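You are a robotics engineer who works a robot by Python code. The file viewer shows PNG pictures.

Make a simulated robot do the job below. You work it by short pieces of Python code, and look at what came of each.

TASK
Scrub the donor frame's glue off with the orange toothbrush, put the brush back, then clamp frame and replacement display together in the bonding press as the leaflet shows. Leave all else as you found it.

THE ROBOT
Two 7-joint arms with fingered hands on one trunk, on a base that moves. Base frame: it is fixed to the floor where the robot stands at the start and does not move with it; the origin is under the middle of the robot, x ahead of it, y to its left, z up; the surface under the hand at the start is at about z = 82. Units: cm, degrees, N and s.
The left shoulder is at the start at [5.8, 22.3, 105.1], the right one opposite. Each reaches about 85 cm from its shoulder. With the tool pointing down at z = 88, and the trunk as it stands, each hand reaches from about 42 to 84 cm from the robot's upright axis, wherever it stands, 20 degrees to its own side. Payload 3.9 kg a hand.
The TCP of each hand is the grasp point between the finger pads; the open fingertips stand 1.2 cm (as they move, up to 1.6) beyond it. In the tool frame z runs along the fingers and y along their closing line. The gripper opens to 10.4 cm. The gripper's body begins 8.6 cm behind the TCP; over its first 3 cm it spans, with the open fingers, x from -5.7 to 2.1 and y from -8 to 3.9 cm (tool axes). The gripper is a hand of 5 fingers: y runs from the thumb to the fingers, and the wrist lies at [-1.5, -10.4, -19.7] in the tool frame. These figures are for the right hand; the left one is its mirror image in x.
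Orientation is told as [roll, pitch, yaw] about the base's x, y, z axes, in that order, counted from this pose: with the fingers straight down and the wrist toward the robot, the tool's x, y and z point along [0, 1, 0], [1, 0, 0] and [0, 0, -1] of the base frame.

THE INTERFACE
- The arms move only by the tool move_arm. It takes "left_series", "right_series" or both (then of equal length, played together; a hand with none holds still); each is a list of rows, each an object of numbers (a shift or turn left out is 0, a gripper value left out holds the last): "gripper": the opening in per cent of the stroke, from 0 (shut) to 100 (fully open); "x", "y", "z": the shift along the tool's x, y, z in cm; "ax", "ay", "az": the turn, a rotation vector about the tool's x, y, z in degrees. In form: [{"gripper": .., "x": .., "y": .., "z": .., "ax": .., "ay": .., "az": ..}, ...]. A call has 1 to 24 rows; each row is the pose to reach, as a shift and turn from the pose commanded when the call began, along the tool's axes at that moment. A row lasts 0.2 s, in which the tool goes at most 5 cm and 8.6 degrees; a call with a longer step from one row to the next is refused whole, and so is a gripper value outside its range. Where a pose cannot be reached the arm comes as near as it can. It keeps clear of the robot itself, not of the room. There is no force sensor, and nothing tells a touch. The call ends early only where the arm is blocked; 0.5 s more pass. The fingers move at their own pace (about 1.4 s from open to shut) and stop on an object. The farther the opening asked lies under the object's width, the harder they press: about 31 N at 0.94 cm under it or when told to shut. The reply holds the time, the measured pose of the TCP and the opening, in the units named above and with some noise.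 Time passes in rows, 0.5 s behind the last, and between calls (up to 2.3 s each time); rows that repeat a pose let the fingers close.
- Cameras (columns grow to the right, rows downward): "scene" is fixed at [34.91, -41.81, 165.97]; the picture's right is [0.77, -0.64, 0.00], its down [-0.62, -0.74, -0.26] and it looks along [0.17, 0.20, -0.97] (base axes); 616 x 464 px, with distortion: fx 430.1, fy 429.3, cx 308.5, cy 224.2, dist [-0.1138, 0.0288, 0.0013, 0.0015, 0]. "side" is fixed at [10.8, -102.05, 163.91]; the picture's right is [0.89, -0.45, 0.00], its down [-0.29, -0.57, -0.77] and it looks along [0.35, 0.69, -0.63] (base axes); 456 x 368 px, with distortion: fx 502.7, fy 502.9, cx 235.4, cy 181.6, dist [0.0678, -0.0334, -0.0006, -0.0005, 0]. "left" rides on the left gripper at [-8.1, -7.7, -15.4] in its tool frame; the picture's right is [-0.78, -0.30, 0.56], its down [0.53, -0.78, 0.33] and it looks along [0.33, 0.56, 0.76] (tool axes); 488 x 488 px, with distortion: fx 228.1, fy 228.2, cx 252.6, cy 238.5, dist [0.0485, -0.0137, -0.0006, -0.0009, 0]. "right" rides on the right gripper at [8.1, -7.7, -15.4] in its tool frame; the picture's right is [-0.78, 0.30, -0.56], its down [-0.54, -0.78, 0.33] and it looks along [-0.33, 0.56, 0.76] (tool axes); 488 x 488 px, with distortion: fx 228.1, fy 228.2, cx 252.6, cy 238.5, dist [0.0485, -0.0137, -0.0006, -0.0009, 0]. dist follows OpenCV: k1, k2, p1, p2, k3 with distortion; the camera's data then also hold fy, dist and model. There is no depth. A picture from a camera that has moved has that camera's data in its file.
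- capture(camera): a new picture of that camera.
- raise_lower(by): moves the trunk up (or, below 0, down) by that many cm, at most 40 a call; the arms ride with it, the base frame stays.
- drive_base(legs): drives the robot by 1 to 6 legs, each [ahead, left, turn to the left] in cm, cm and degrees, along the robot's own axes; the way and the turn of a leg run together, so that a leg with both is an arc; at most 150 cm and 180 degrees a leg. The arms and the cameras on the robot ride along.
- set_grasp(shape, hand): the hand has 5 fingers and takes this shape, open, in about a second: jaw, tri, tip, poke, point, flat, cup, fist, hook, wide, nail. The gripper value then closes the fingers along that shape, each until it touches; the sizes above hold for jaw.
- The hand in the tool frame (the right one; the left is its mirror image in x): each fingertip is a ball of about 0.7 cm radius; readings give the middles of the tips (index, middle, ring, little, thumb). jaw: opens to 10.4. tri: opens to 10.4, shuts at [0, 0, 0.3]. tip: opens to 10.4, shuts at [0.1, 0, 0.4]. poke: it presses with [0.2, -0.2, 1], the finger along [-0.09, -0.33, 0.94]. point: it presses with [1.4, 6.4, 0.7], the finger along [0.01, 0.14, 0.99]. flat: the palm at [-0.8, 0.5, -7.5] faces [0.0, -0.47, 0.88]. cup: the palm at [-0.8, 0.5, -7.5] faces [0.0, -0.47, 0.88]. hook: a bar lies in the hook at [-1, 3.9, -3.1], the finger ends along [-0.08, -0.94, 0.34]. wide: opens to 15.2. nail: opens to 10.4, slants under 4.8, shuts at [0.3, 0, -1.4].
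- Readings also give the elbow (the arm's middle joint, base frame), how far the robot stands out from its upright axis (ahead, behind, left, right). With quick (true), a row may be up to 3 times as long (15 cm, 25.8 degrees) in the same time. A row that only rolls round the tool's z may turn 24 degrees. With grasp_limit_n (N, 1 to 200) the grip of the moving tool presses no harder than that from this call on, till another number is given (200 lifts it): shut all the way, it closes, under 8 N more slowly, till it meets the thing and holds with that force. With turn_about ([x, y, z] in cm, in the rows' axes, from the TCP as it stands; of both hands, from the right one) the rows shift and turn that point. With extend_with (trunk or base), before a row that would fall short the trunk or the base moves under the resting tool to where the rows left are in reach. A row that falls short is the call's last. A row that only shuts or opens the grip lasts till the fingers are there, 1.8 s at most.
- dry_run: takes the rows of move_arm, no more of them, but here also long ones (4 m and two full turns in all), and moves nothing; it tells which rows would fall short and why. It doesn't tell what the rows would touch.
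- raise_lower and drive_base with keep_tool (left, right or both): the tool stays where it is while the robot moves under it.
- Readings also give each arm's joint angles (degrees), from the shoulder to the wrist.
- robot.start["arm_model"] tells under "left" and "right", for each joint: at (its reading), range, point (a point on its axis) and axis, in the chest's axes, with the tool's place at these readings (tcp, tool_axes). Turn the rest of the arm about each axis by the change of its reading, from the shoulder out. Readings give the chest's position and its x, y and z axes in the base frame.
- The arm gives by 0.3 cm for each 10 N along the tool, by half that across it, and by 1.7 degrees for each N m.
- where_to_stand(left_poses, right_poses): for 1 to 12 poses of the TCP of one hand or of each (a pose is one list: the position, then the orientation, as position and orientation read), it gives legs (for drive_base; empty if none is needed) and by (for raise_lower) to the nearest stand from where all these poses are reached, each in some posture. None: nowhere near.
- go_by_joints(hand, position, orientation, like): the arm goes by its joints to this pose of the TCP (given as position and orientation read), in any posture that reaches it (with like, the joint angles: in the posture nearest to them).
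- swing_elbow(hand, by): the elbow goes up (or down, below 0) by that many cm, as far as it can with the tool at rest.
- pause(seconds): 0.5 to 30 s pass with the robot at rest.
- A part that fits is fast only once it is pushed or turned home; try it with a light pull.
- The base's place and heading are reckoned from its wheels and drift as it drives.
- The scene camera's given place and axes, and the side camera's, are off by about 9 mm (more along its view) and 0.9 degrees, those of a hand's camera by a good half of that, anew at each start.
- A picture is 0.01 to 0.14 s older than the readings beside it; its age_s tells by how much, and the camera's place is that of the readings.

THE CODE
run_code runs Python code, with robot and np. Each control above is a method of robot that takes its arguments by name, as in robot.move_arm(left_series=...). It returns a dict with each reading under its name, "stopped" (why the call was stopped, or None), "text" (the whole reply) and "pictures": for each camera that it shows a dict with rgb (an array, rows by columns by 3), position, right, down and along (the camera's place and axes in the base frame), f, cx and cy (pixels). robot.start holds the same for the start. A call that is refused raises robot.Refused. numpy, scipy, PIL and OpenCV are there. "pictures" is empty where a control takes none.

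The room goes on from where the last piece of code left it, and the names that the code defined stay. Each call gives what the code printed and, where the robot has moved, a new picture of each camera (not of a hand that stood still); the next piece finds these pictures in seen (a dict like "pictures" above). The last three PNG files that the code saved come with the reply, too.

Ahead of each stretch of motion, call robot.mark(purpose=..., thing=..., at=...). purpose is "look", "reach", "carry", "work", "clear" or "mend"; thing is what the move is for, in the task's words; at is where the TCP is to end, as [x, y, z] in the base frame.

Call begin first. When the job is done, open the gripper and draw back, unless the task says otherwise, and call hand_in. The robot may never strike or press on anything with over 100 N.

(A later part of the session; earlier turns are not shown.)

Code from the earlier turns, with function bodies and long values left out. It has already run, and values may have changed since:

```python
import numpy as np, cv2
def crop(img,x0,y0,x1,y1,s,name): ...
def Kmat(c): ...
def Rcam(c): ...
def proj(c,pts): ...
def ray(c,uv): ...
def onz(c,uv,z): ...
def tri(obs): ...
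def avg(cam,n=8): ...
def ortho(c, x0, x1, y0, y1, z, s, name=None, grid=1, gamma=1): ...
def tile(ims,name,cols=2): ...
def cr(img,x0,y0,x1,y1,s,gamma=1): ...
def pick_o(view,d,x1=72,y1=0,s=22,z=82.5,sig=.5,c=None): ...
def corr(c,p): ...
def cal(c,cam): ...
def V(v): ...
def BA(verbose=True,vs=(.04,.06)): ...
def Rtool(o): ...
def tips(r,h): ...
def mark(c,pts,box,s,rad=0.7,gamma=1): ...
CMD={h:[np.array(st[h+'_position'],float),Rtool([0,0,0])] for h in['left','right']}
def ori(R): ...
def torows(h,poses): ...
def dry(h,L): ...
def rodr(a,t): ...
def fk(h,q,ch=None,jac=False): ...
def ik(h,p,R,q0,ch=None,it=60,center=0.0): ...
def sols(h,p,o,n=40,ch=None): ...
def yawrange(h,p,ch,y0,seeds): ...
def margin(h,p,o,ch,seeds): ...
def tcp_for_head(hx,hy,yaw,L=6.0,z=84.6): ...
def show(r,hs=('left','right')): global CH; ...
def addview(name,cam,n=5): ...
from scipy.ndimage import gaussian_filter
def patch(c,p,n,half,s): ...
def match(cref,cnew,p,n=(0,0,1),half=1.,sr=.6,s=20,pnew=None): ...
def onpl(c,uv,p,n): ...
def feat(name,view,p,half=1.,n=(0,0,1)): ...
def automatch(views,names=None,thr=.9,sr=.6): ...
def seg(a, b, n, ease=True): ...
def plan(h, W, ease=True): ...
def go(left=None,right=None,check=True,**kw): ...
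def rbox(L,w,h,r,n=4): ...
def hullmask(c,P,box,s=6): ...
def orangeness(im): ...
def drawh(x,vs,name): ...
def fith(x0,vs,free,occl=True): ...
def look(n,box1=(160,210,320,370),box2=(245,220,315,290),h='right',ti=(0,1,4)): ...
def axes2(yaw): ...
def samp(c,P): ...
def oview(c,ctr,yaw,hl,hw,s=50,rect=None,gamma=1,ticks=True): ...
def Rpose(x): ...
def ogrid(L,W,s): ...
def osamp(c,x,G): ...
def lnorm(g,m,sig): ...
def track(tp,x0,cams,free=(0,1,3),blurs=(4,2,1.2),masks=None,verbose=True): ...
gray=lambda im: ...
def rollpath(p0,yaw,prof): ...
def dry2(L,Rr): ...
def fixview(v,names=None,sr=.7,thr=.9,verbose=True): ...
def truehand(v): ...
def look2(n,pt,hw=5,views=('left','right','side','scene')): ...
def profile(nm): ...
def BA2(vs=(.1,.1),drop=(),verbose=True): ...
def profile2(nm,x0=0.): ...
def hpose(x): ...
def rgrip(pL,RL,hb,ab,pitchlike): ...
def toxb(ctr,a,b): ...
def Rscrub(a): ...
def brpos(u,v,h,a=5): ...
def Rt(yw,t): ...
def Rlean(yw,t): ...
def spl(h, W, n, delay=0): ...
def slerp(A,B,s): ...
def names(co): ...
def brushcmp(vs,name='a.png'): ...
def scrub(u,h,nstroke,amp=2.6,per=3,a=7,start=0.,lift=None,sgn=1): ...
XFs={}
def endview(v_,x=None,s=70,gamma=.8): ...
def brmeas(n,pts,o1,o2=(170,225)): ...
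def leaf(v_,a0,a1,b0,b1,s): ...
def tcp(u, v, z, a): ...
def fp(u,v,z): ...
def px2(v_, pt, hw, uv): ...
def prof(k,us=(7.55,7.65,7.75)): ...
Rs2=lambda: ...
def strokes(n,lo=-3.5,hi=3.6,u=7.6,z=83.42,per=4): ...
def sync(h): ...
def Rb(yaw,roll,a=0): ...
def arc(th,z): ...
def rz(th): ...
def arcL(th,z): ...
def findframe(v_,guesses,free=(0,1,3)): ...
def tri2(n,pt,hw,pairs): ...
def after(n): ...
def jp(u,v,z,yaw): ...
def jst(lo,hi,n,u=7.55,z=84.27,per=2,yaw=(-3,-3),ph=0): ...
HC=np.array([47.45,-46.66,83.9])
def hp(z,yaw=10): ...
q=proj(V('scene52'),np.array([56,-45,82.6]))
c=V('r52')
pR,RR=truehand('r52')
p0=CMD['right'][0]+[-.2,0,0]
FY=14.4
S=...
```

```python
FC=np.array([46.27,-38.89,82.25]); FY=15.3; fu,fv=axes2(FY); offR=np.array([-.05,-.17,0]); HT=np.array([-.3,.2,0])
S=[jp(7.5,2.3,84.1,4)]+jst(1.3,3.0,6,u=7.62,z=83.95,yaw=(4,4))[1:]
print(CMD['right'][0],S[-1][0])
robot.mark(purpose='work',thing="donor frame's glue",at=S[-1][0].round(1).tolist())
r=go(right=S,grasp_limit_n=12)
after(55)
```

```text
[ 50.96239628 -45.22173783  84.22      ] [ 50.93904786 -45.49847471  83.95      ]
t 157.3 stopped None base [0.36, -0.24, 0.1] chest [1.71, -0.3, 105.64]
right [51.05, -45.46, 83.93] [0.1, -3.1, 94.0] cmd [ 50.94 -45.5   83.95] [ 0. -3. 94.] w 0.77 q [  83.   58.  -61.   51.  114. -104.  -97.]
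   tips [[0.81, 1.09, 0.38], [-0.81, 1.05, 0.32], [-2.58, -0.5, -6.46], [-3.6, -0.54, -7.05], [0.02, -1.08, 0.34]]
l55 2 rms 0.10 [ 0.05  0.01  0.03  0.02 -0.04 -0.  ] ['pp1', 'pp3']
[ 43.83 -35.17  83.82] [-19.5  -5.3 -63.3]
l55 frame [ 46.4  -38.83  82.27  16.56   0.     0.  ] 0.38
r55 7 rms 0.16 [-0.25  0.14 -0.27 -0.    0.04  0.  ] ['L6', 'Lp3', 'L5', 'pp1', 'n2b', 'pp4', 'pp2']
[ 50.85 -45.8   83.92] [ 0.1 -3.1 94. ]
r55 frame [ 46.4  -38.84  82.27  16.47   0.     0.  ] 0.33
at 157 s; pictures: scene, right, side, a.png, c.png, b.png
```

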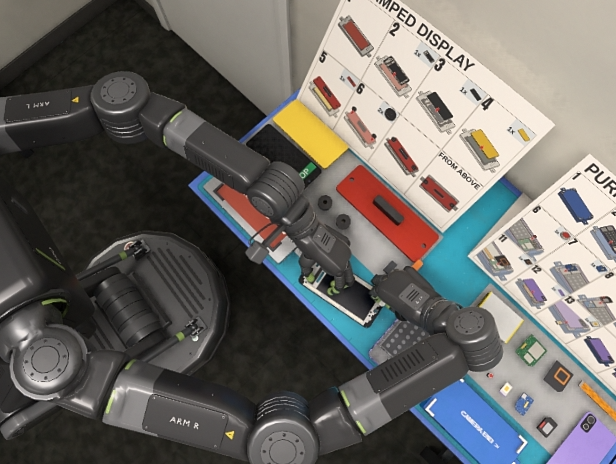

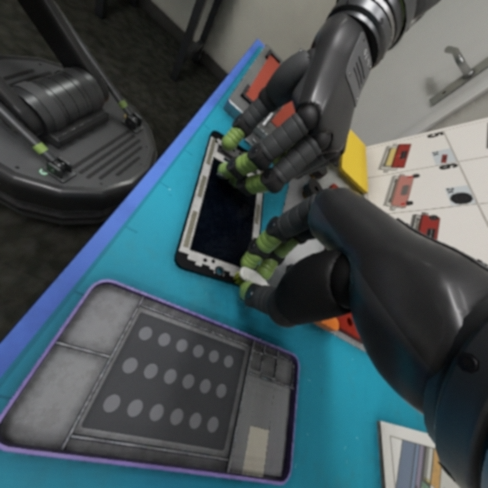

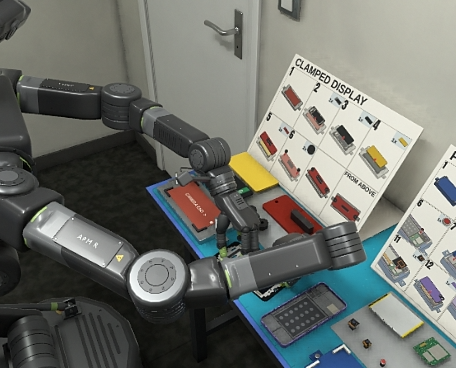

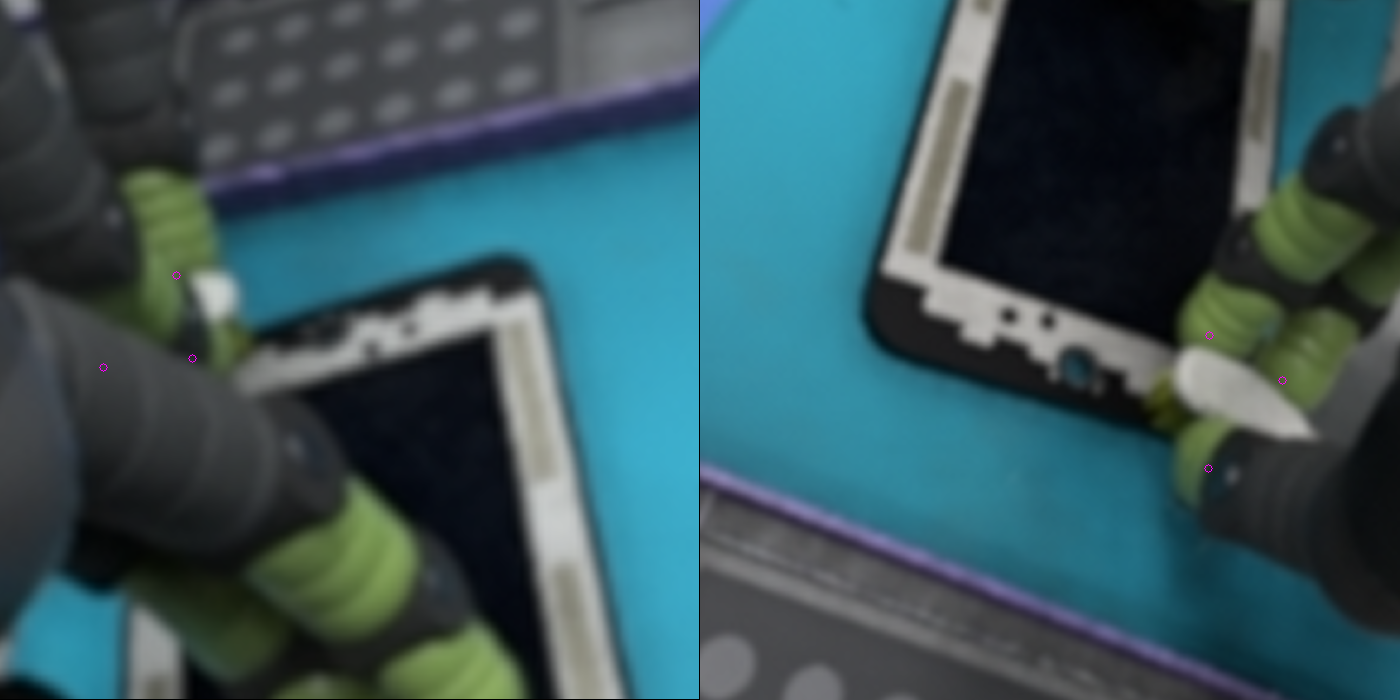

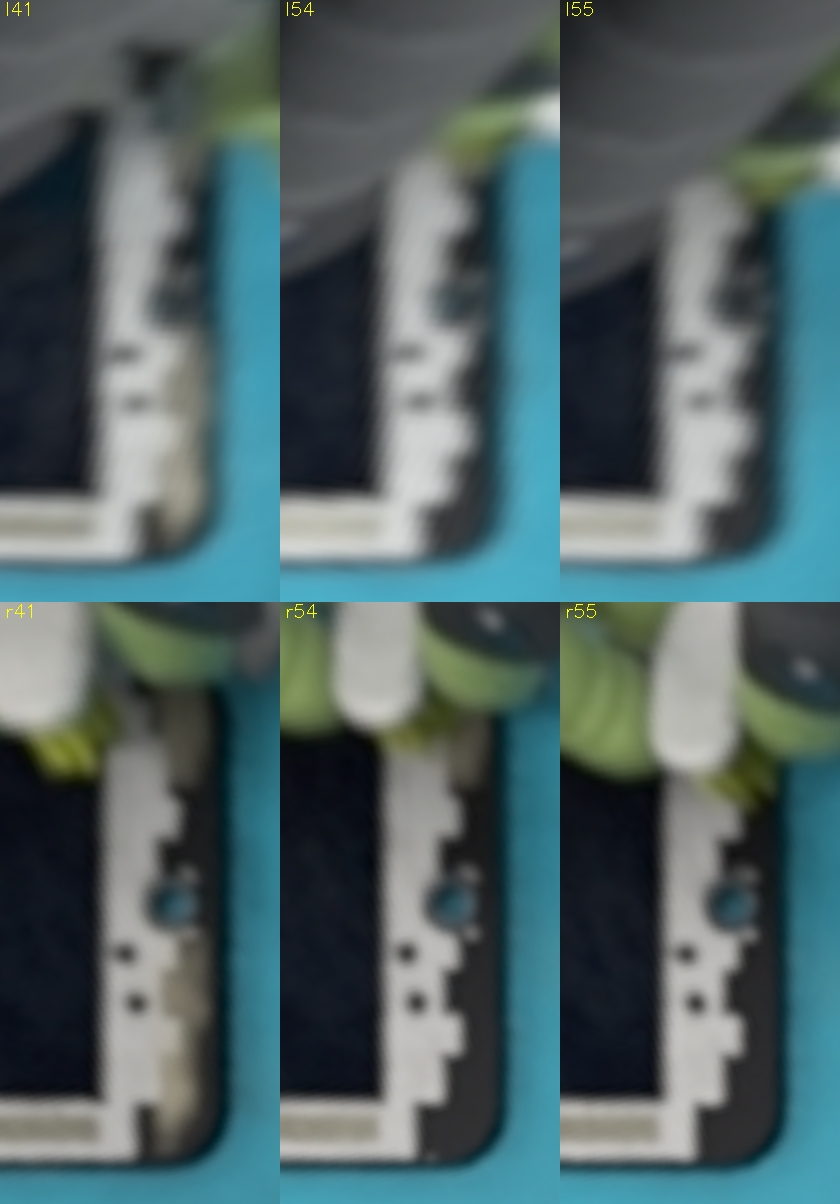

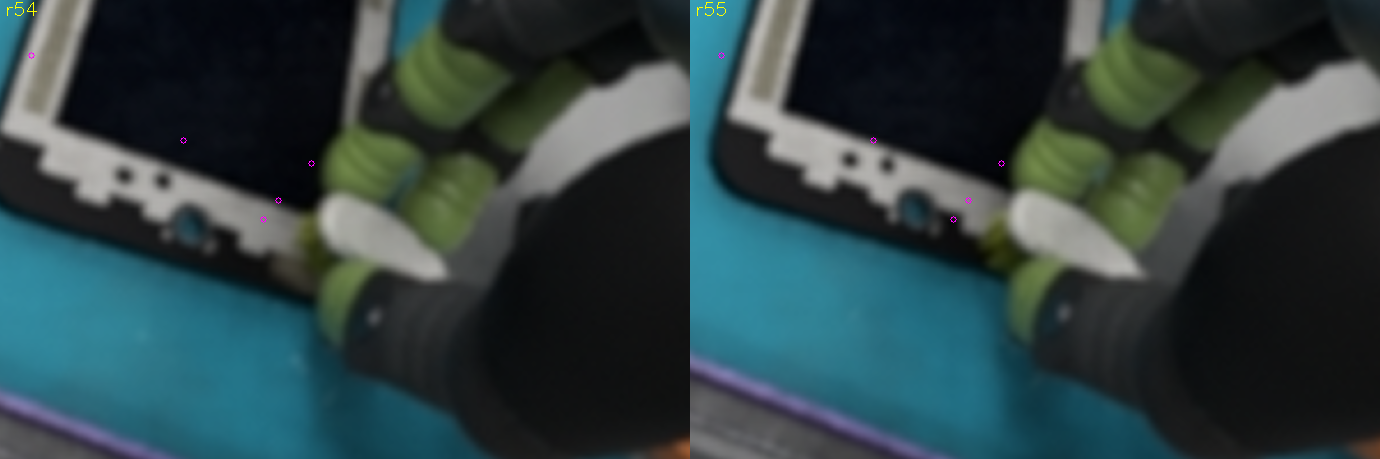

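```python
p0=CMD['right'][0]
robot.mark(purpose='look',thing="donor frame's glue",at=(p0+[.8,.6,1.2]).round(1).tolist())
r=go(right=plan('right',[(p0+[0,0,.6],None,None,1),(p0+[.8,.6,1.2],None,None,1)]))
after(56)
```

```text
t 158.3 stopped None base [0.37, -0.23, 0.1] chest [1.9, -0.24, 105.7]
right [51.76, -44.86, 85.2] [0.1, -3.2, 94.2] cmd [ 51.74 -44.9   85.15] [ 0. -3. 94.] w 0.88 q [  85.   57.  -61.   50.  113. -105.  -96.]
   tips [[0.87, 1.15, 0.37], [-0.96, 1.16, 0.29], [-2.51, -0.42, -6.49], [-3.77, -0.52, -7.0], [-0.02, -1.21, 0.23]]
l56 2 rms 0.10 [ 0.04  0.01  0.04  0.01 -0.03 -0.01] ['pp1', 'pp3']
[ 43.86 -35.19  83.76] [-19.7  -5.5 -63.3]
l56 frame [ 46.39 -38.83  82.27  16.47   0.     0.  ] 0.38
r56 7 rms 0.13 [-0.3   0.15 -0.34  0.06  0.15 -0.04] ['L6', 'L2x', 'Lp3', 'L5', 'pp1', 'pp4', 'pp2']
[ 51.49 -45.3   85.18] [ 0.2 -3.1 94.2]
r56 frame [ 46.38 -38.86  82.27  16.29   0.     0.  ] 0.38
at 158 s; pictures: scene, right, side, a.png, c.png, b.png
```

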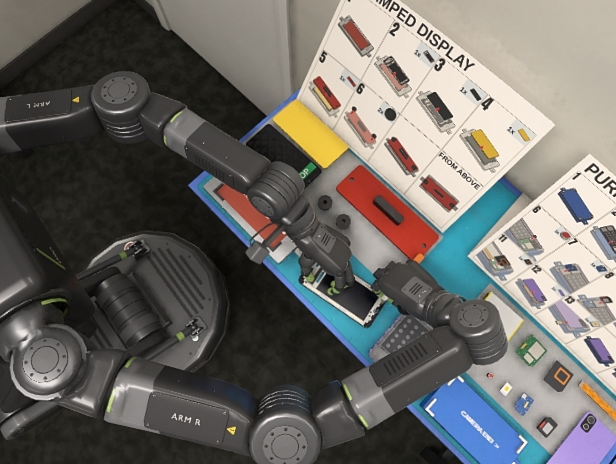

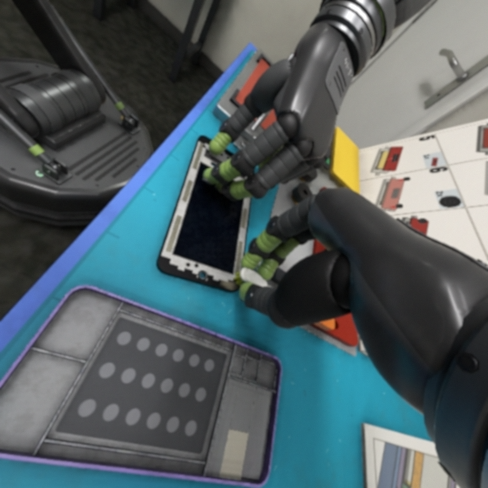

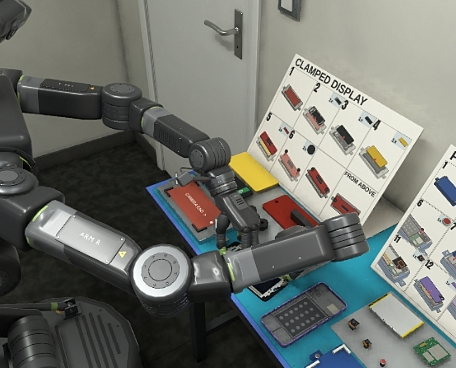

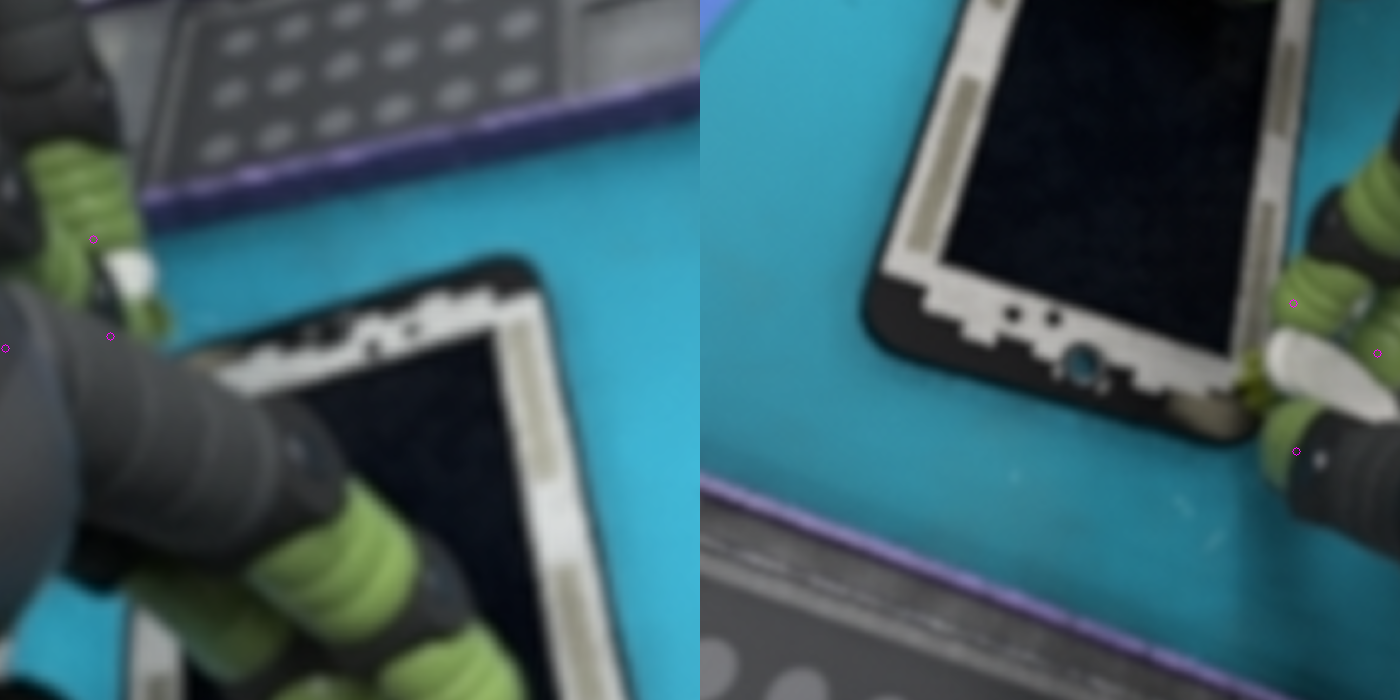

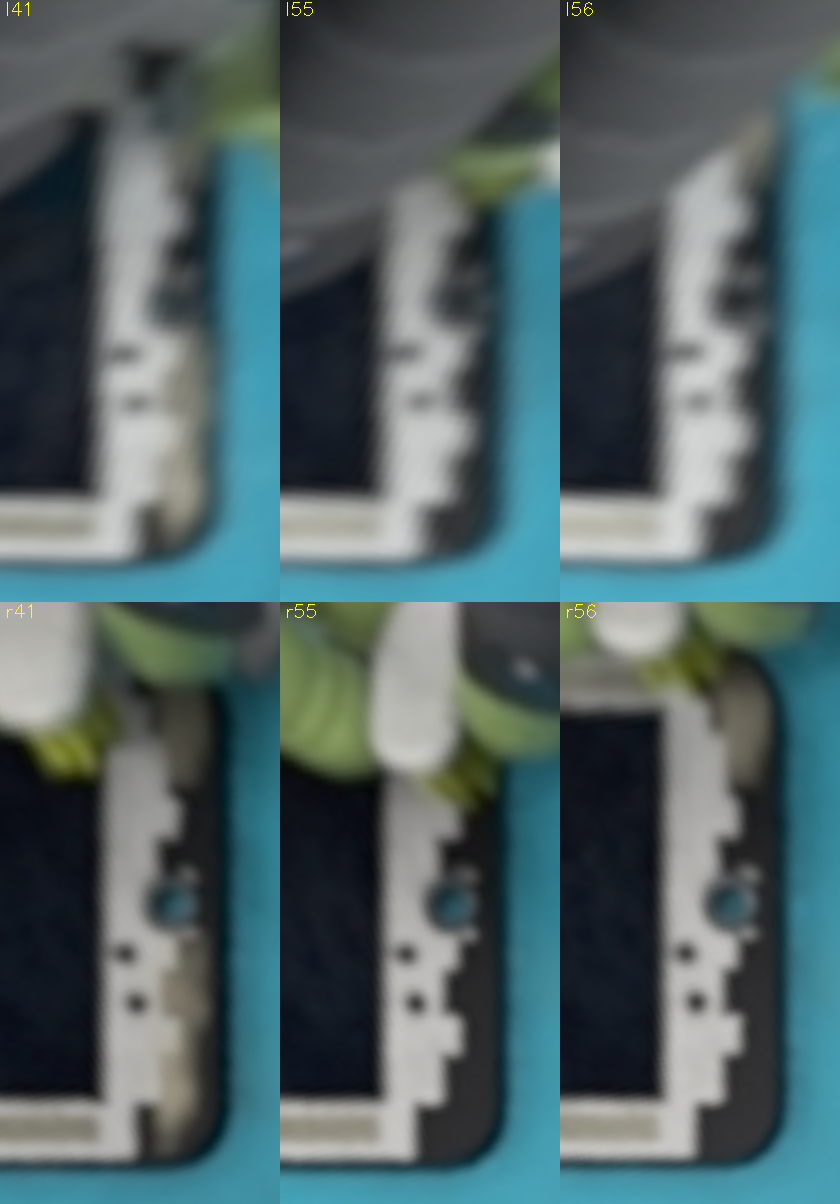

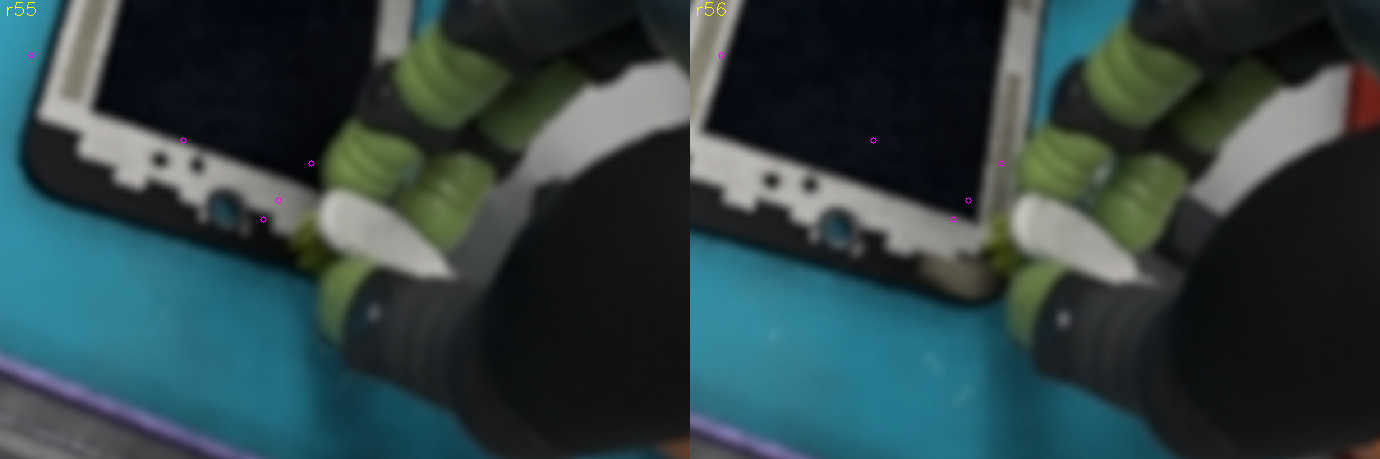

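```python
def p4(k):
    x_=XFs[k]; u,v=axes2(x_[3]); out=[]
    for b in (2.0,2.4,2.8):
        P=np.array([[x_[:3]+uu*u+b*v for uu in (7.6,7.7,7.8,6.8,6.9,7.0)]]); im,ok=samp(V(k),P); im=im[0]
        out.append(round(im[:3].mean()/im[3:].mean(),2))
    return out
for k in ('r35','r41','r54','r56','l31','l32','l35','l40','l50','l56'): print(k,p4(k))
FCo=np.array([46.27,-38.89,82.25])
o_=tri2(56,FC+7*fu,6,{'tip':((153,268),(567,345))})
o_=tri2(55,FC+7*fu,6,{'tip':((237,288),(477,362))})
addview('scene56','scene',6); addview('side56','side',6); q=proj(V('scene56'),np.array([58,-45,82.6])); q2=proj(V('side56'),np.array([54,-45,83.5]))
tile([cr(V('scene56')['rgb'],q[0]-55,q[1]-35,q[0]+35,q[1]+55,7.5),cr(V('side56')['rgb'],q2[0]-45,q2[1]-35,q2[0]+45,q2[1]+55,7.5),cr(V('r56')['rgb'],215,245,305,315,7.5),cr(V('r56')['rgb'],280,290,370,360,7.5)],'a.png')
```

```text
r35 [np.float32(0.65), np.float32(0.62), np.float32(0.26)]
r41 [np.float32(0.4), np.float32(0.71), np.float32(0.73)]
r54 [np.float32(0.49), np.float32(0.79), np.float32(0.58)]
r56 [np.float32(0.44), np.float32(0.56), np.float32(0.56)]
l31 [np.float32(0.43), np.float32(0.44), np.float32(0.97)]
l32 [np.float32(0.73), np.float32(0.76), np.float32(0.75)]
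l35 [np.float32(0.75), np.float32(0.72), np.float32(0.31)]
l40 [np.float32(0.58), np.float32(0.68), np.float32(0.71)]
l50 [np.float32(0.48), np.float32(0.79), np.float32(0.72)]
l56 [np.float32(1.0), np.float32(1.22), np.float32(1.11)]
tip [ 50.41 -45.17  84.88] tool [1.07 0.19 0.32] frame [7.19 2.09 2.63] [0. 0.]
tip [ 49.52 -45.71  83.8 ] tool [1.32 0.18 0.13] frame [7.47 1.05 1.55] [-0. -0.]
at 158 s; pictures: a.png
```

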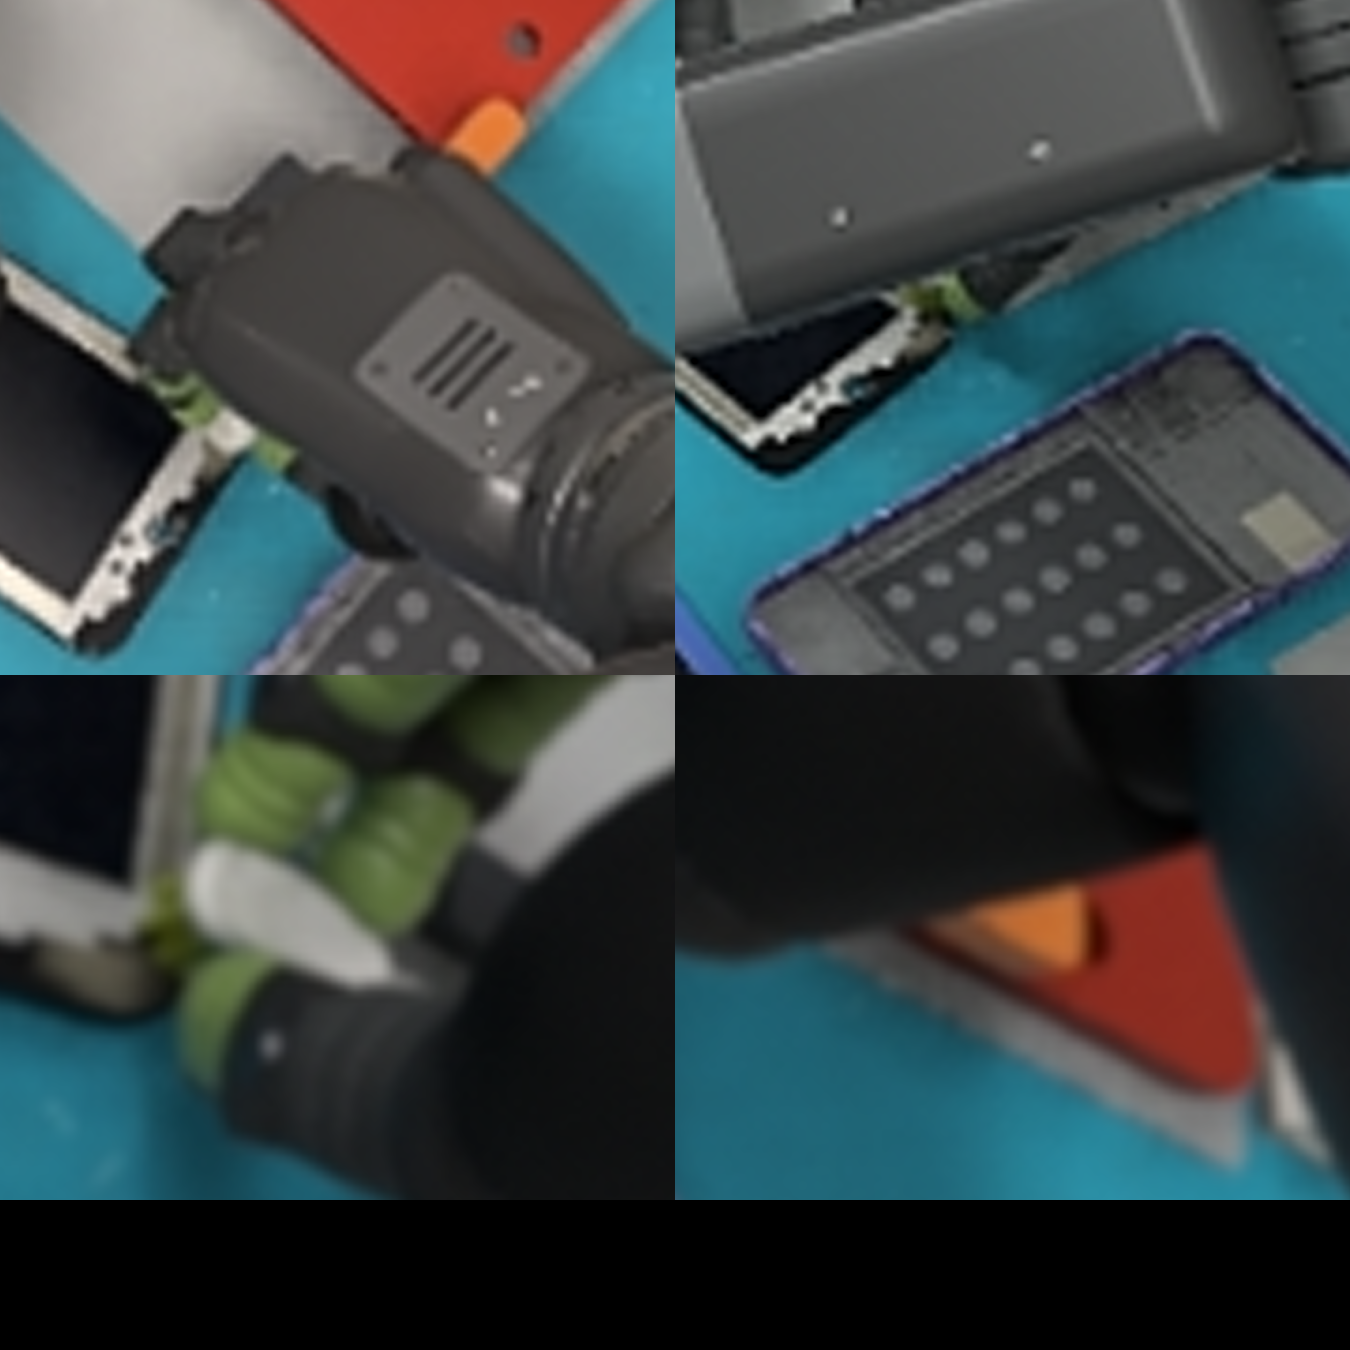

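```python
FC=np.array([46.38,-38.85,82.25]); FY=16.4; fu,fv=axes2(FY); offR=np.array([-.12,-.3,0]); HT=np.array([-.2,.19,0])
def jp(u,v,z,yaw,a=2,g=3.): R=Rb(yaw,3,a); p=fp(u,v,0)-R@HT-offR; p[2]=z; return (p,R,g)
S=[jp(7.6,2.6,84.5,4,1,6.),jp(7.6,2.3,83.95,4,2,6.),jp(7.6,2.3,83.8,4),jp(7.6,3.05,83.78,4)]+jst(1.45,3.05,5,u=7.6,z=83.76,yaw=(4,4))
robot.mark(purpose='work',thing="donor frame's glue",at=S[-1][0].round(1).tolist())
r=go(right=S,grasp_limit_n=12)
after(57)
```

```text
t 163.5 stopped None base [0.36, -0.24, 0.1] chest [1.73, -0.3, 105.88]
right [51.16, -45.16, 83.78] [-2.2, -3.1, 94.1] cmd [ 51.39 -45.18  83.76] [-2.  -3.  94.1] w 0.83 q [  82.   59.  -59.   53.  114. -102.  -98.]
   tips [[0.87, 1.15, 0.37], [-0.86, 1.14, 0.28], [-2.51, -0.42, -6.49], [-3.77, -0.52, -7.0], [0.0, -1.08, 0.4]]
l57 2 rms 0.10 [ 0.05  0.    0.03  0.01 -0.04 -0.  ] ['pp1', 'pp3']
[ 43.85 -35.18  83.78] [-19.5  -5.5 -63.3]
l57 frame [ 46.6  -38.75  82.27  18.38   0.     0.  ] 0.36
r57 8 rms 0.19 [-0.2   0.13 -0.22 -0.01 -0.02 -0.03] ['L6', 'Lp3', 'L5', 'pp1', 'n2b', 'pp4', 'L2x', 'pp2']
[ 51.02 -45.45  83.78] [-2.2 -3.1 94.1]
r57 frame [ 46.61 -38.77  82.27  18.31   0.     0.  ] 0.32
at 163 s; pictures: scene, right, side, a.png, c.png, b.png
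```

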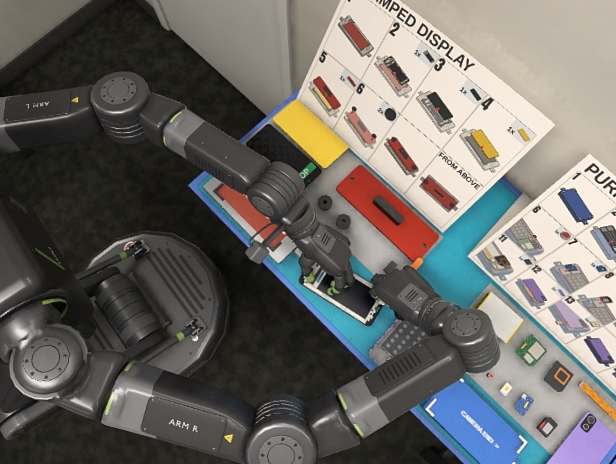

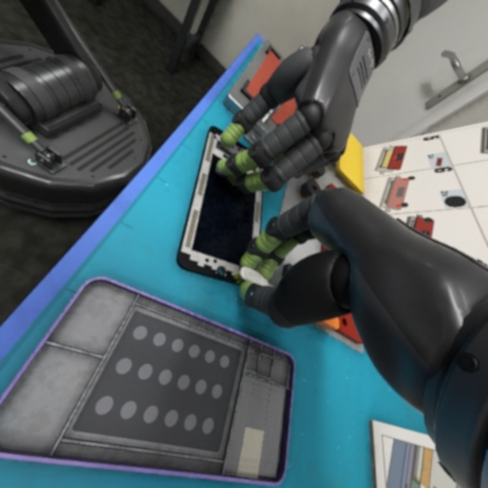

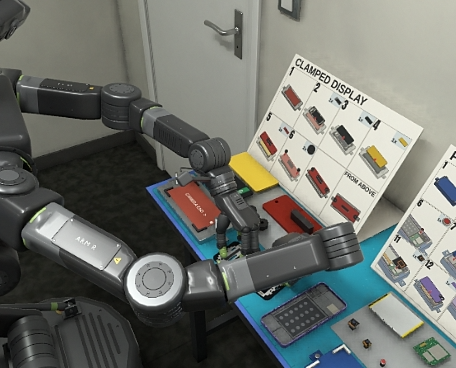

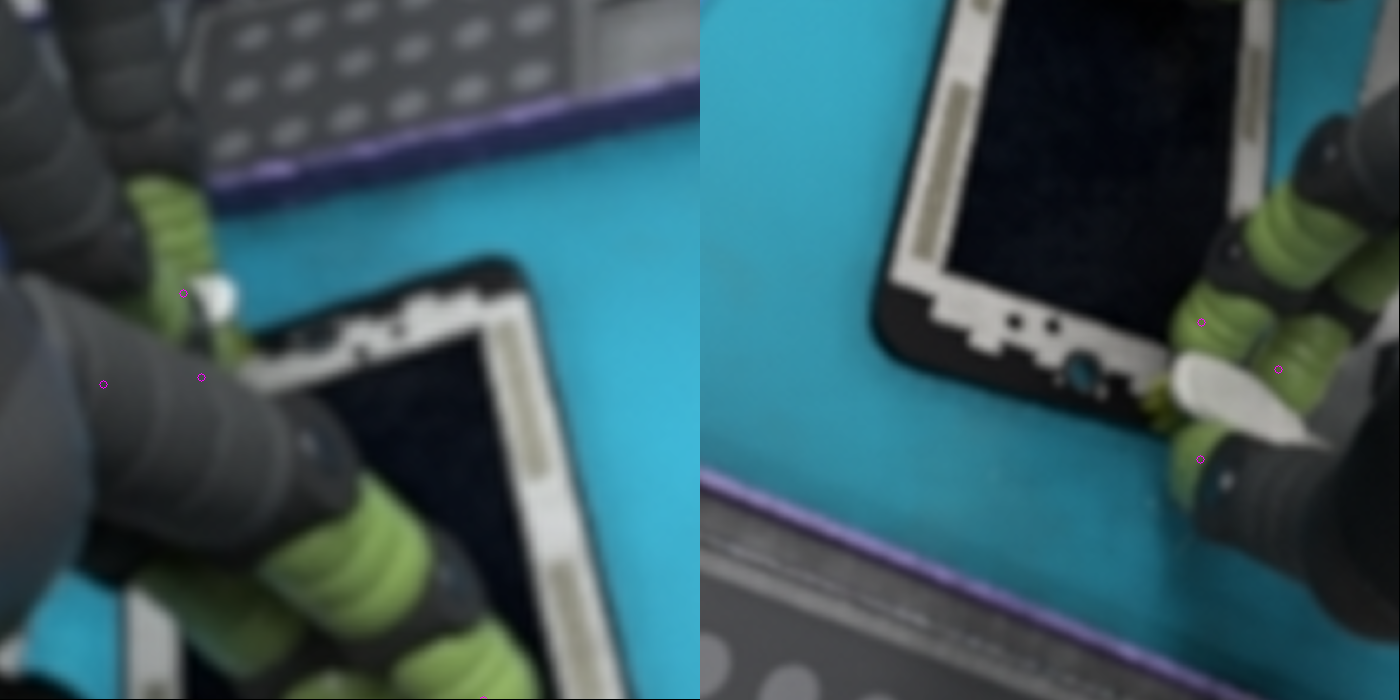

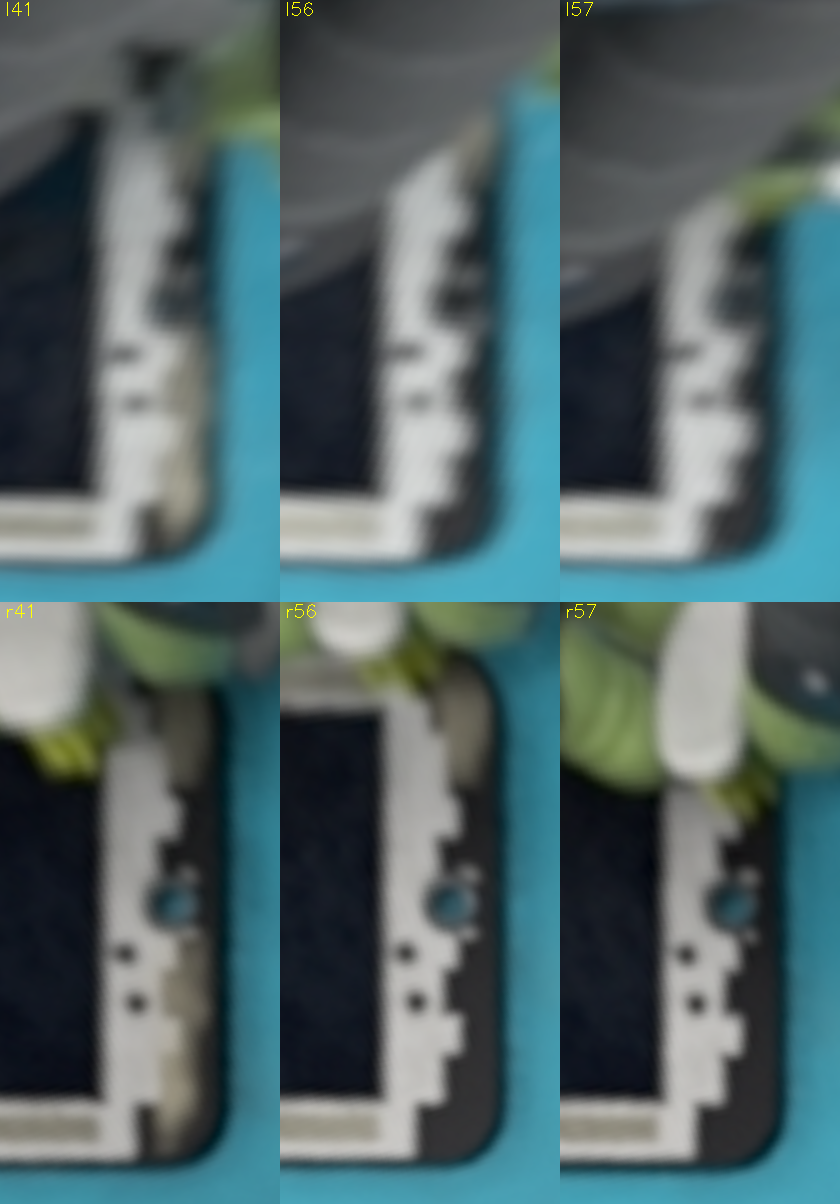

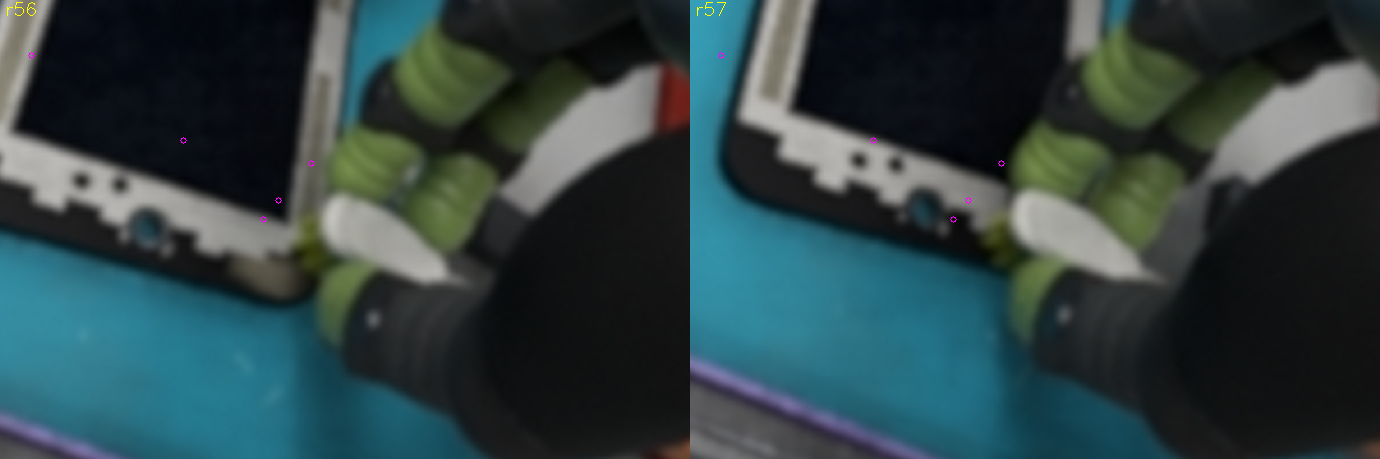

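```python
p0=CMD['right'][0]
robot.mark(purpose='look',thing="donor frame's glue",at=(p0+[.8,.6,1.3]).round(1).tolist())
r=go(right=plan('right',[(p0+[0,0,.6],None,None,1),(p0+[.8,.6,1.3],None,None,1)]))
after(58); print(p4('r56'),p4('r58'))
```

```text
t 164.2 stopped None base [0.37, -0.24, 0.1] chest [1.9, -0.36, 105.82]
right [52.34, -44.62, 84.86] [-2.0, -3.1, 94.2] cmd [ 52.19 -44.58  85.06] [-2.  -3.  94.1] w 0.78 q [  83.   57.  -59.   51.  113. -103.  -97.]
   tips [[0.87, 1.15, 0.37], [-0.86, 1.14, 0.28], [-2.51, -0.42, -6.49], [-3.77, -0.52, -7.0], [0.0, -1.08, 0.4]]
l58 2 rms 0.17 [ 0.   -0.    0.06  0.01 -0.02 -0.01] ['pp1', 'pp3']
[ 43.94 -35.22  83.78] [-19.6  -5.4 -63.3]
l58 frame [ 46.58 -38.69  82.27  18.42   0.     0.  ] 0.35
r58 7 rms 0.19 [-0.22  0.03 -0.25 -0.01  0.04 -0.02] ['L6', 'L2x', 'Lp3', 'L5', 'pp1', 'n2b', 'pp4']
[ 52.11 -44.87  84.89] [-2.  -3.1 94.2]
r58 frame [ 46.6  -38.78  82.27  18.16   0.     0.  ] 0.38
[np.float32(0.44), np.float32(0.56), np.float32(0.56)] [np.float32(0.12), np.float32(0.1), np.float32(0.12)]
at 164 s; pictures: scene, right, side, a.png, c.png, b.png
```

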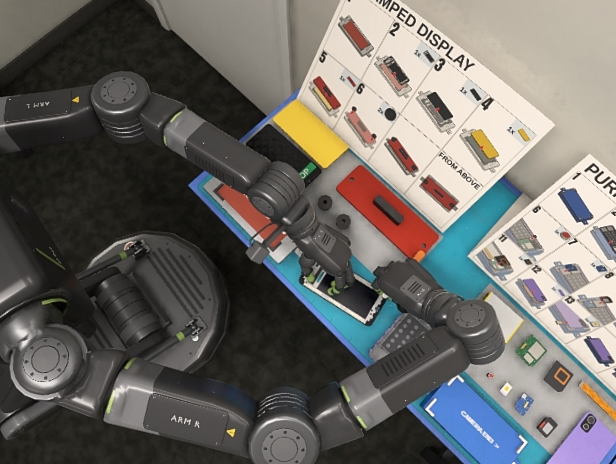

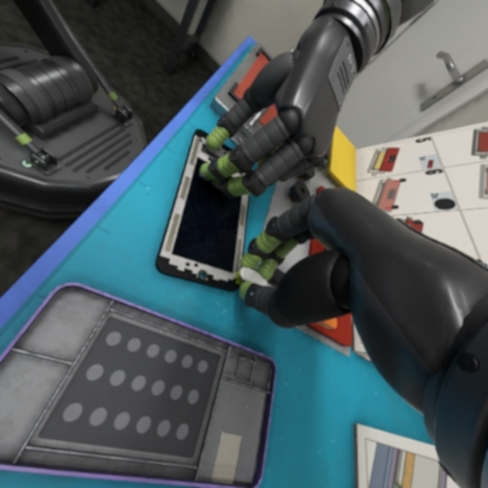

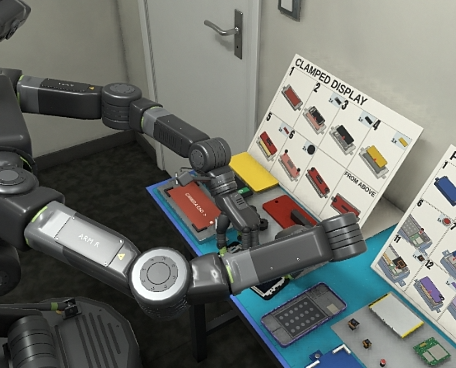

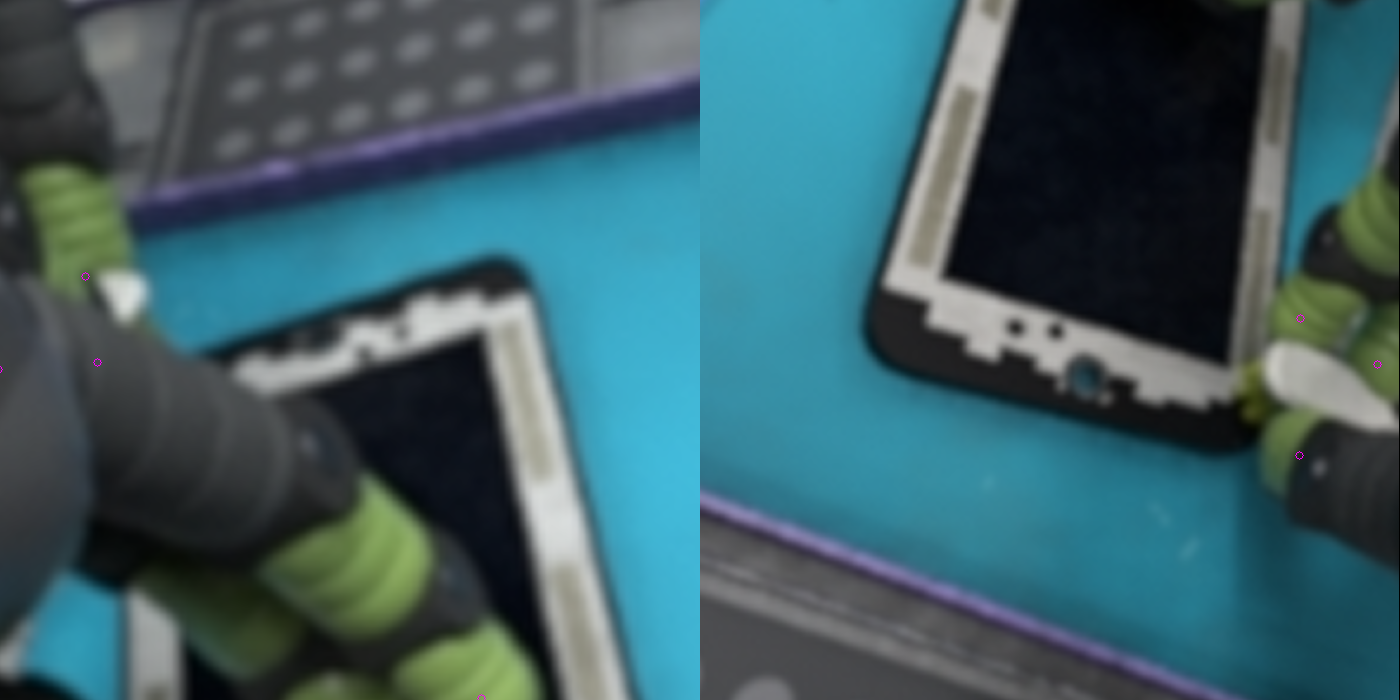

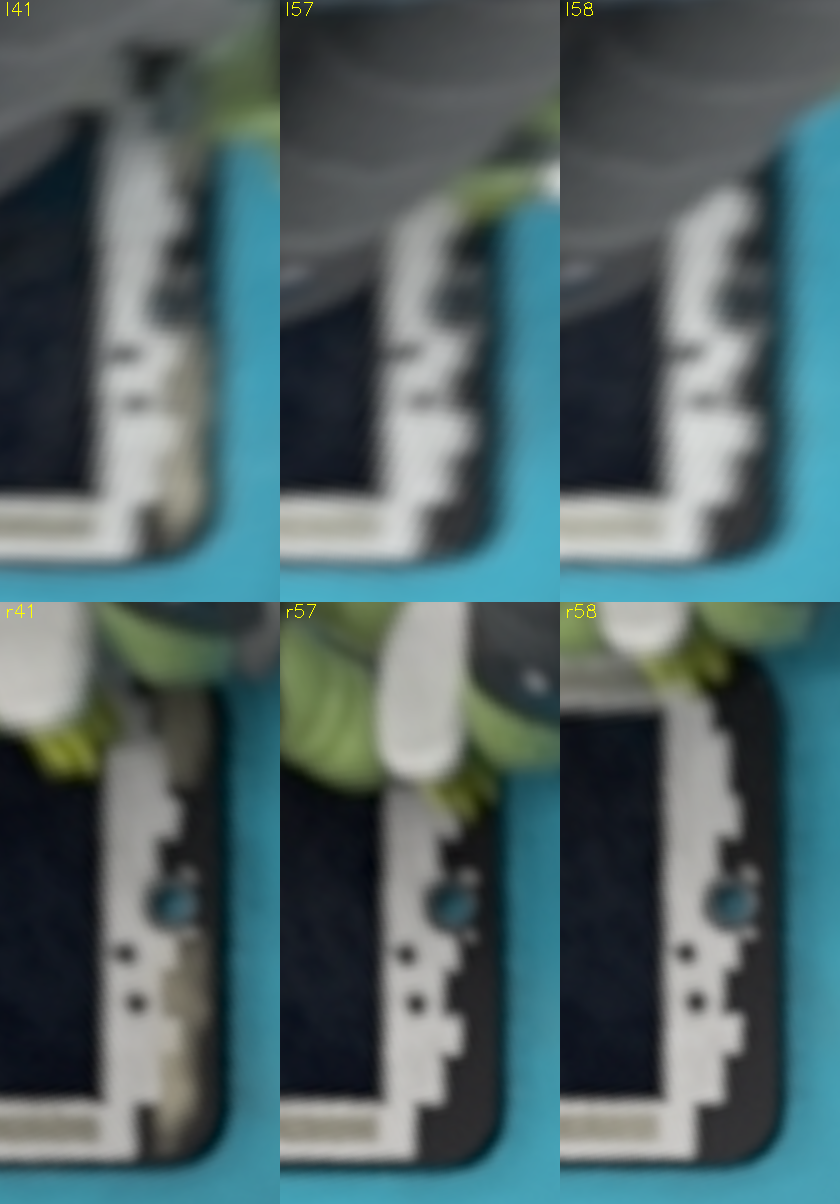

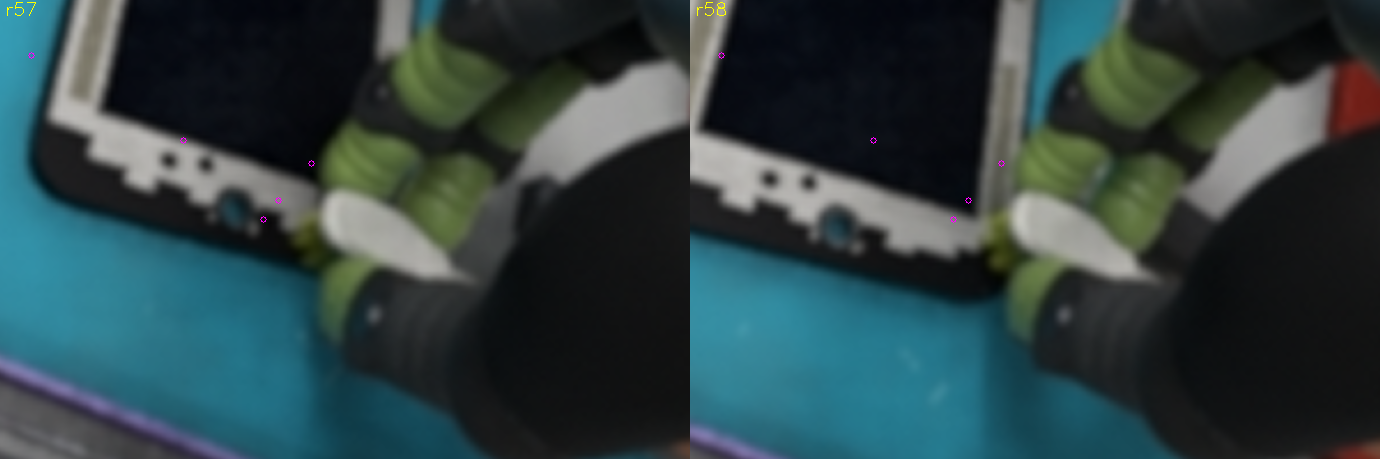

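```python
addview('scene58','scene',6); q=proj(V('scene58'),np.array([58,-45,82.6]))
tile([cr(V('scene58')['rgb'],q[0]-25,q[1]-45,q[0]+35,q[1]+15,11),cr(V('r58')['rgb'],300,295,360,355,11)],'a.png'); print(q)
o_=tri2(58,FC+7*fu,6,{'tip':((147,293),(567,357))})
# table edge lines from several views
def edgepts(v_,ys,z=82.0):
    out=[]
    for y in ys:
        x0=36.5+(-10-y)*.09; xs=np.arange(x0-1.5,x0+3,.02); P=np.stack([xs,np.full_like(xs,y),np.full_like(xs,z)],-1)[None]
        im,ok=samp(V(v_),P); im=gaussian_filter(im[0],(3,0))
        if not ok.all(): out.append([np.nan]*2); continue
        b=im[:,2]; i0=np.argmax(np.gradient(b)[5:-5])+5; g=im[:,1]-im[:,0]; i1=i0+15+np.argmax(np.gradient(g)[i0+15:-5])
        out.append([xs[i0],xs[i1]])
    return np.array(out)
for v_ in ('r30','r31','r34','r58','l34','l58','scene30','side30','r1'):
    print(v_,edgepts(v_,(-34,-38,-42,-46)).round(2).tolist(),V(v_)['position'].round(1))
```

```text
[408.57111994 274.86367105]
tip [ 50.85 -44.85  84.61] tool [1.26 0.09 0.24] frame [7.09 2.15 2.36] [-0. -0.]
r30 [[38.6, 39.6], [38.98, 39.96], [39.36, 40.34], [39.74, 40.76]] [ 54.3 -12.2 106.4]
r31 [[38.52, 39.48], [38.9, 39.86], [39.3, 40.26], [39.7, 40.64]] [ 41.4 -46.6 101.5]
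r34 [[38.6, 39.56], [38.98, 39.94], [39.38, 40.32], [39.76, 40.68]] [ 44.8 -54.5  97.8]
r58 [[38.6, 39.58], [38.98, 39.94], [39.38, 40.32], [39.74, 40.7]] [ 44.2 -54.1  99.3]
l34 [[38.58, 39.54], [38.94, 39.92], [39.32, 40.28], [39.7, 40.68]] [ 37.2 -30.5  99.6]
l58 [[38.52, 39.5], [38.9, 39.9], [39.26, 40.3], [39.66, 40.66]] [ 38.1 -28.4  99.4]
Traceback (most recent call last):
  File "code129", line 16, in <module>
    print(v_,edgepts(v_,(-34,-38,-42,-46)).round(2).tolist(),V(v_)['position'].round(1))
             ~~~~~~~^^^^^^^^^^^^^^^^^^^^^^
  File "code129", line 12, in edgepts
    b=im[:,2]; i0=np.argmax(np.gradient(b)[5:-5])+5; g=im[:,1]-im[:,0]; i1=i0+15+np.argmax(np.gradient(g)[i0+15:-5])
                                                                                 ~~~~~~~~~^^^^^^^^^^^^^^^^^^^^^^^^^^
ValueError: attempt to get argmax of an empty sequence
at 164 s; pictures: a.png
```

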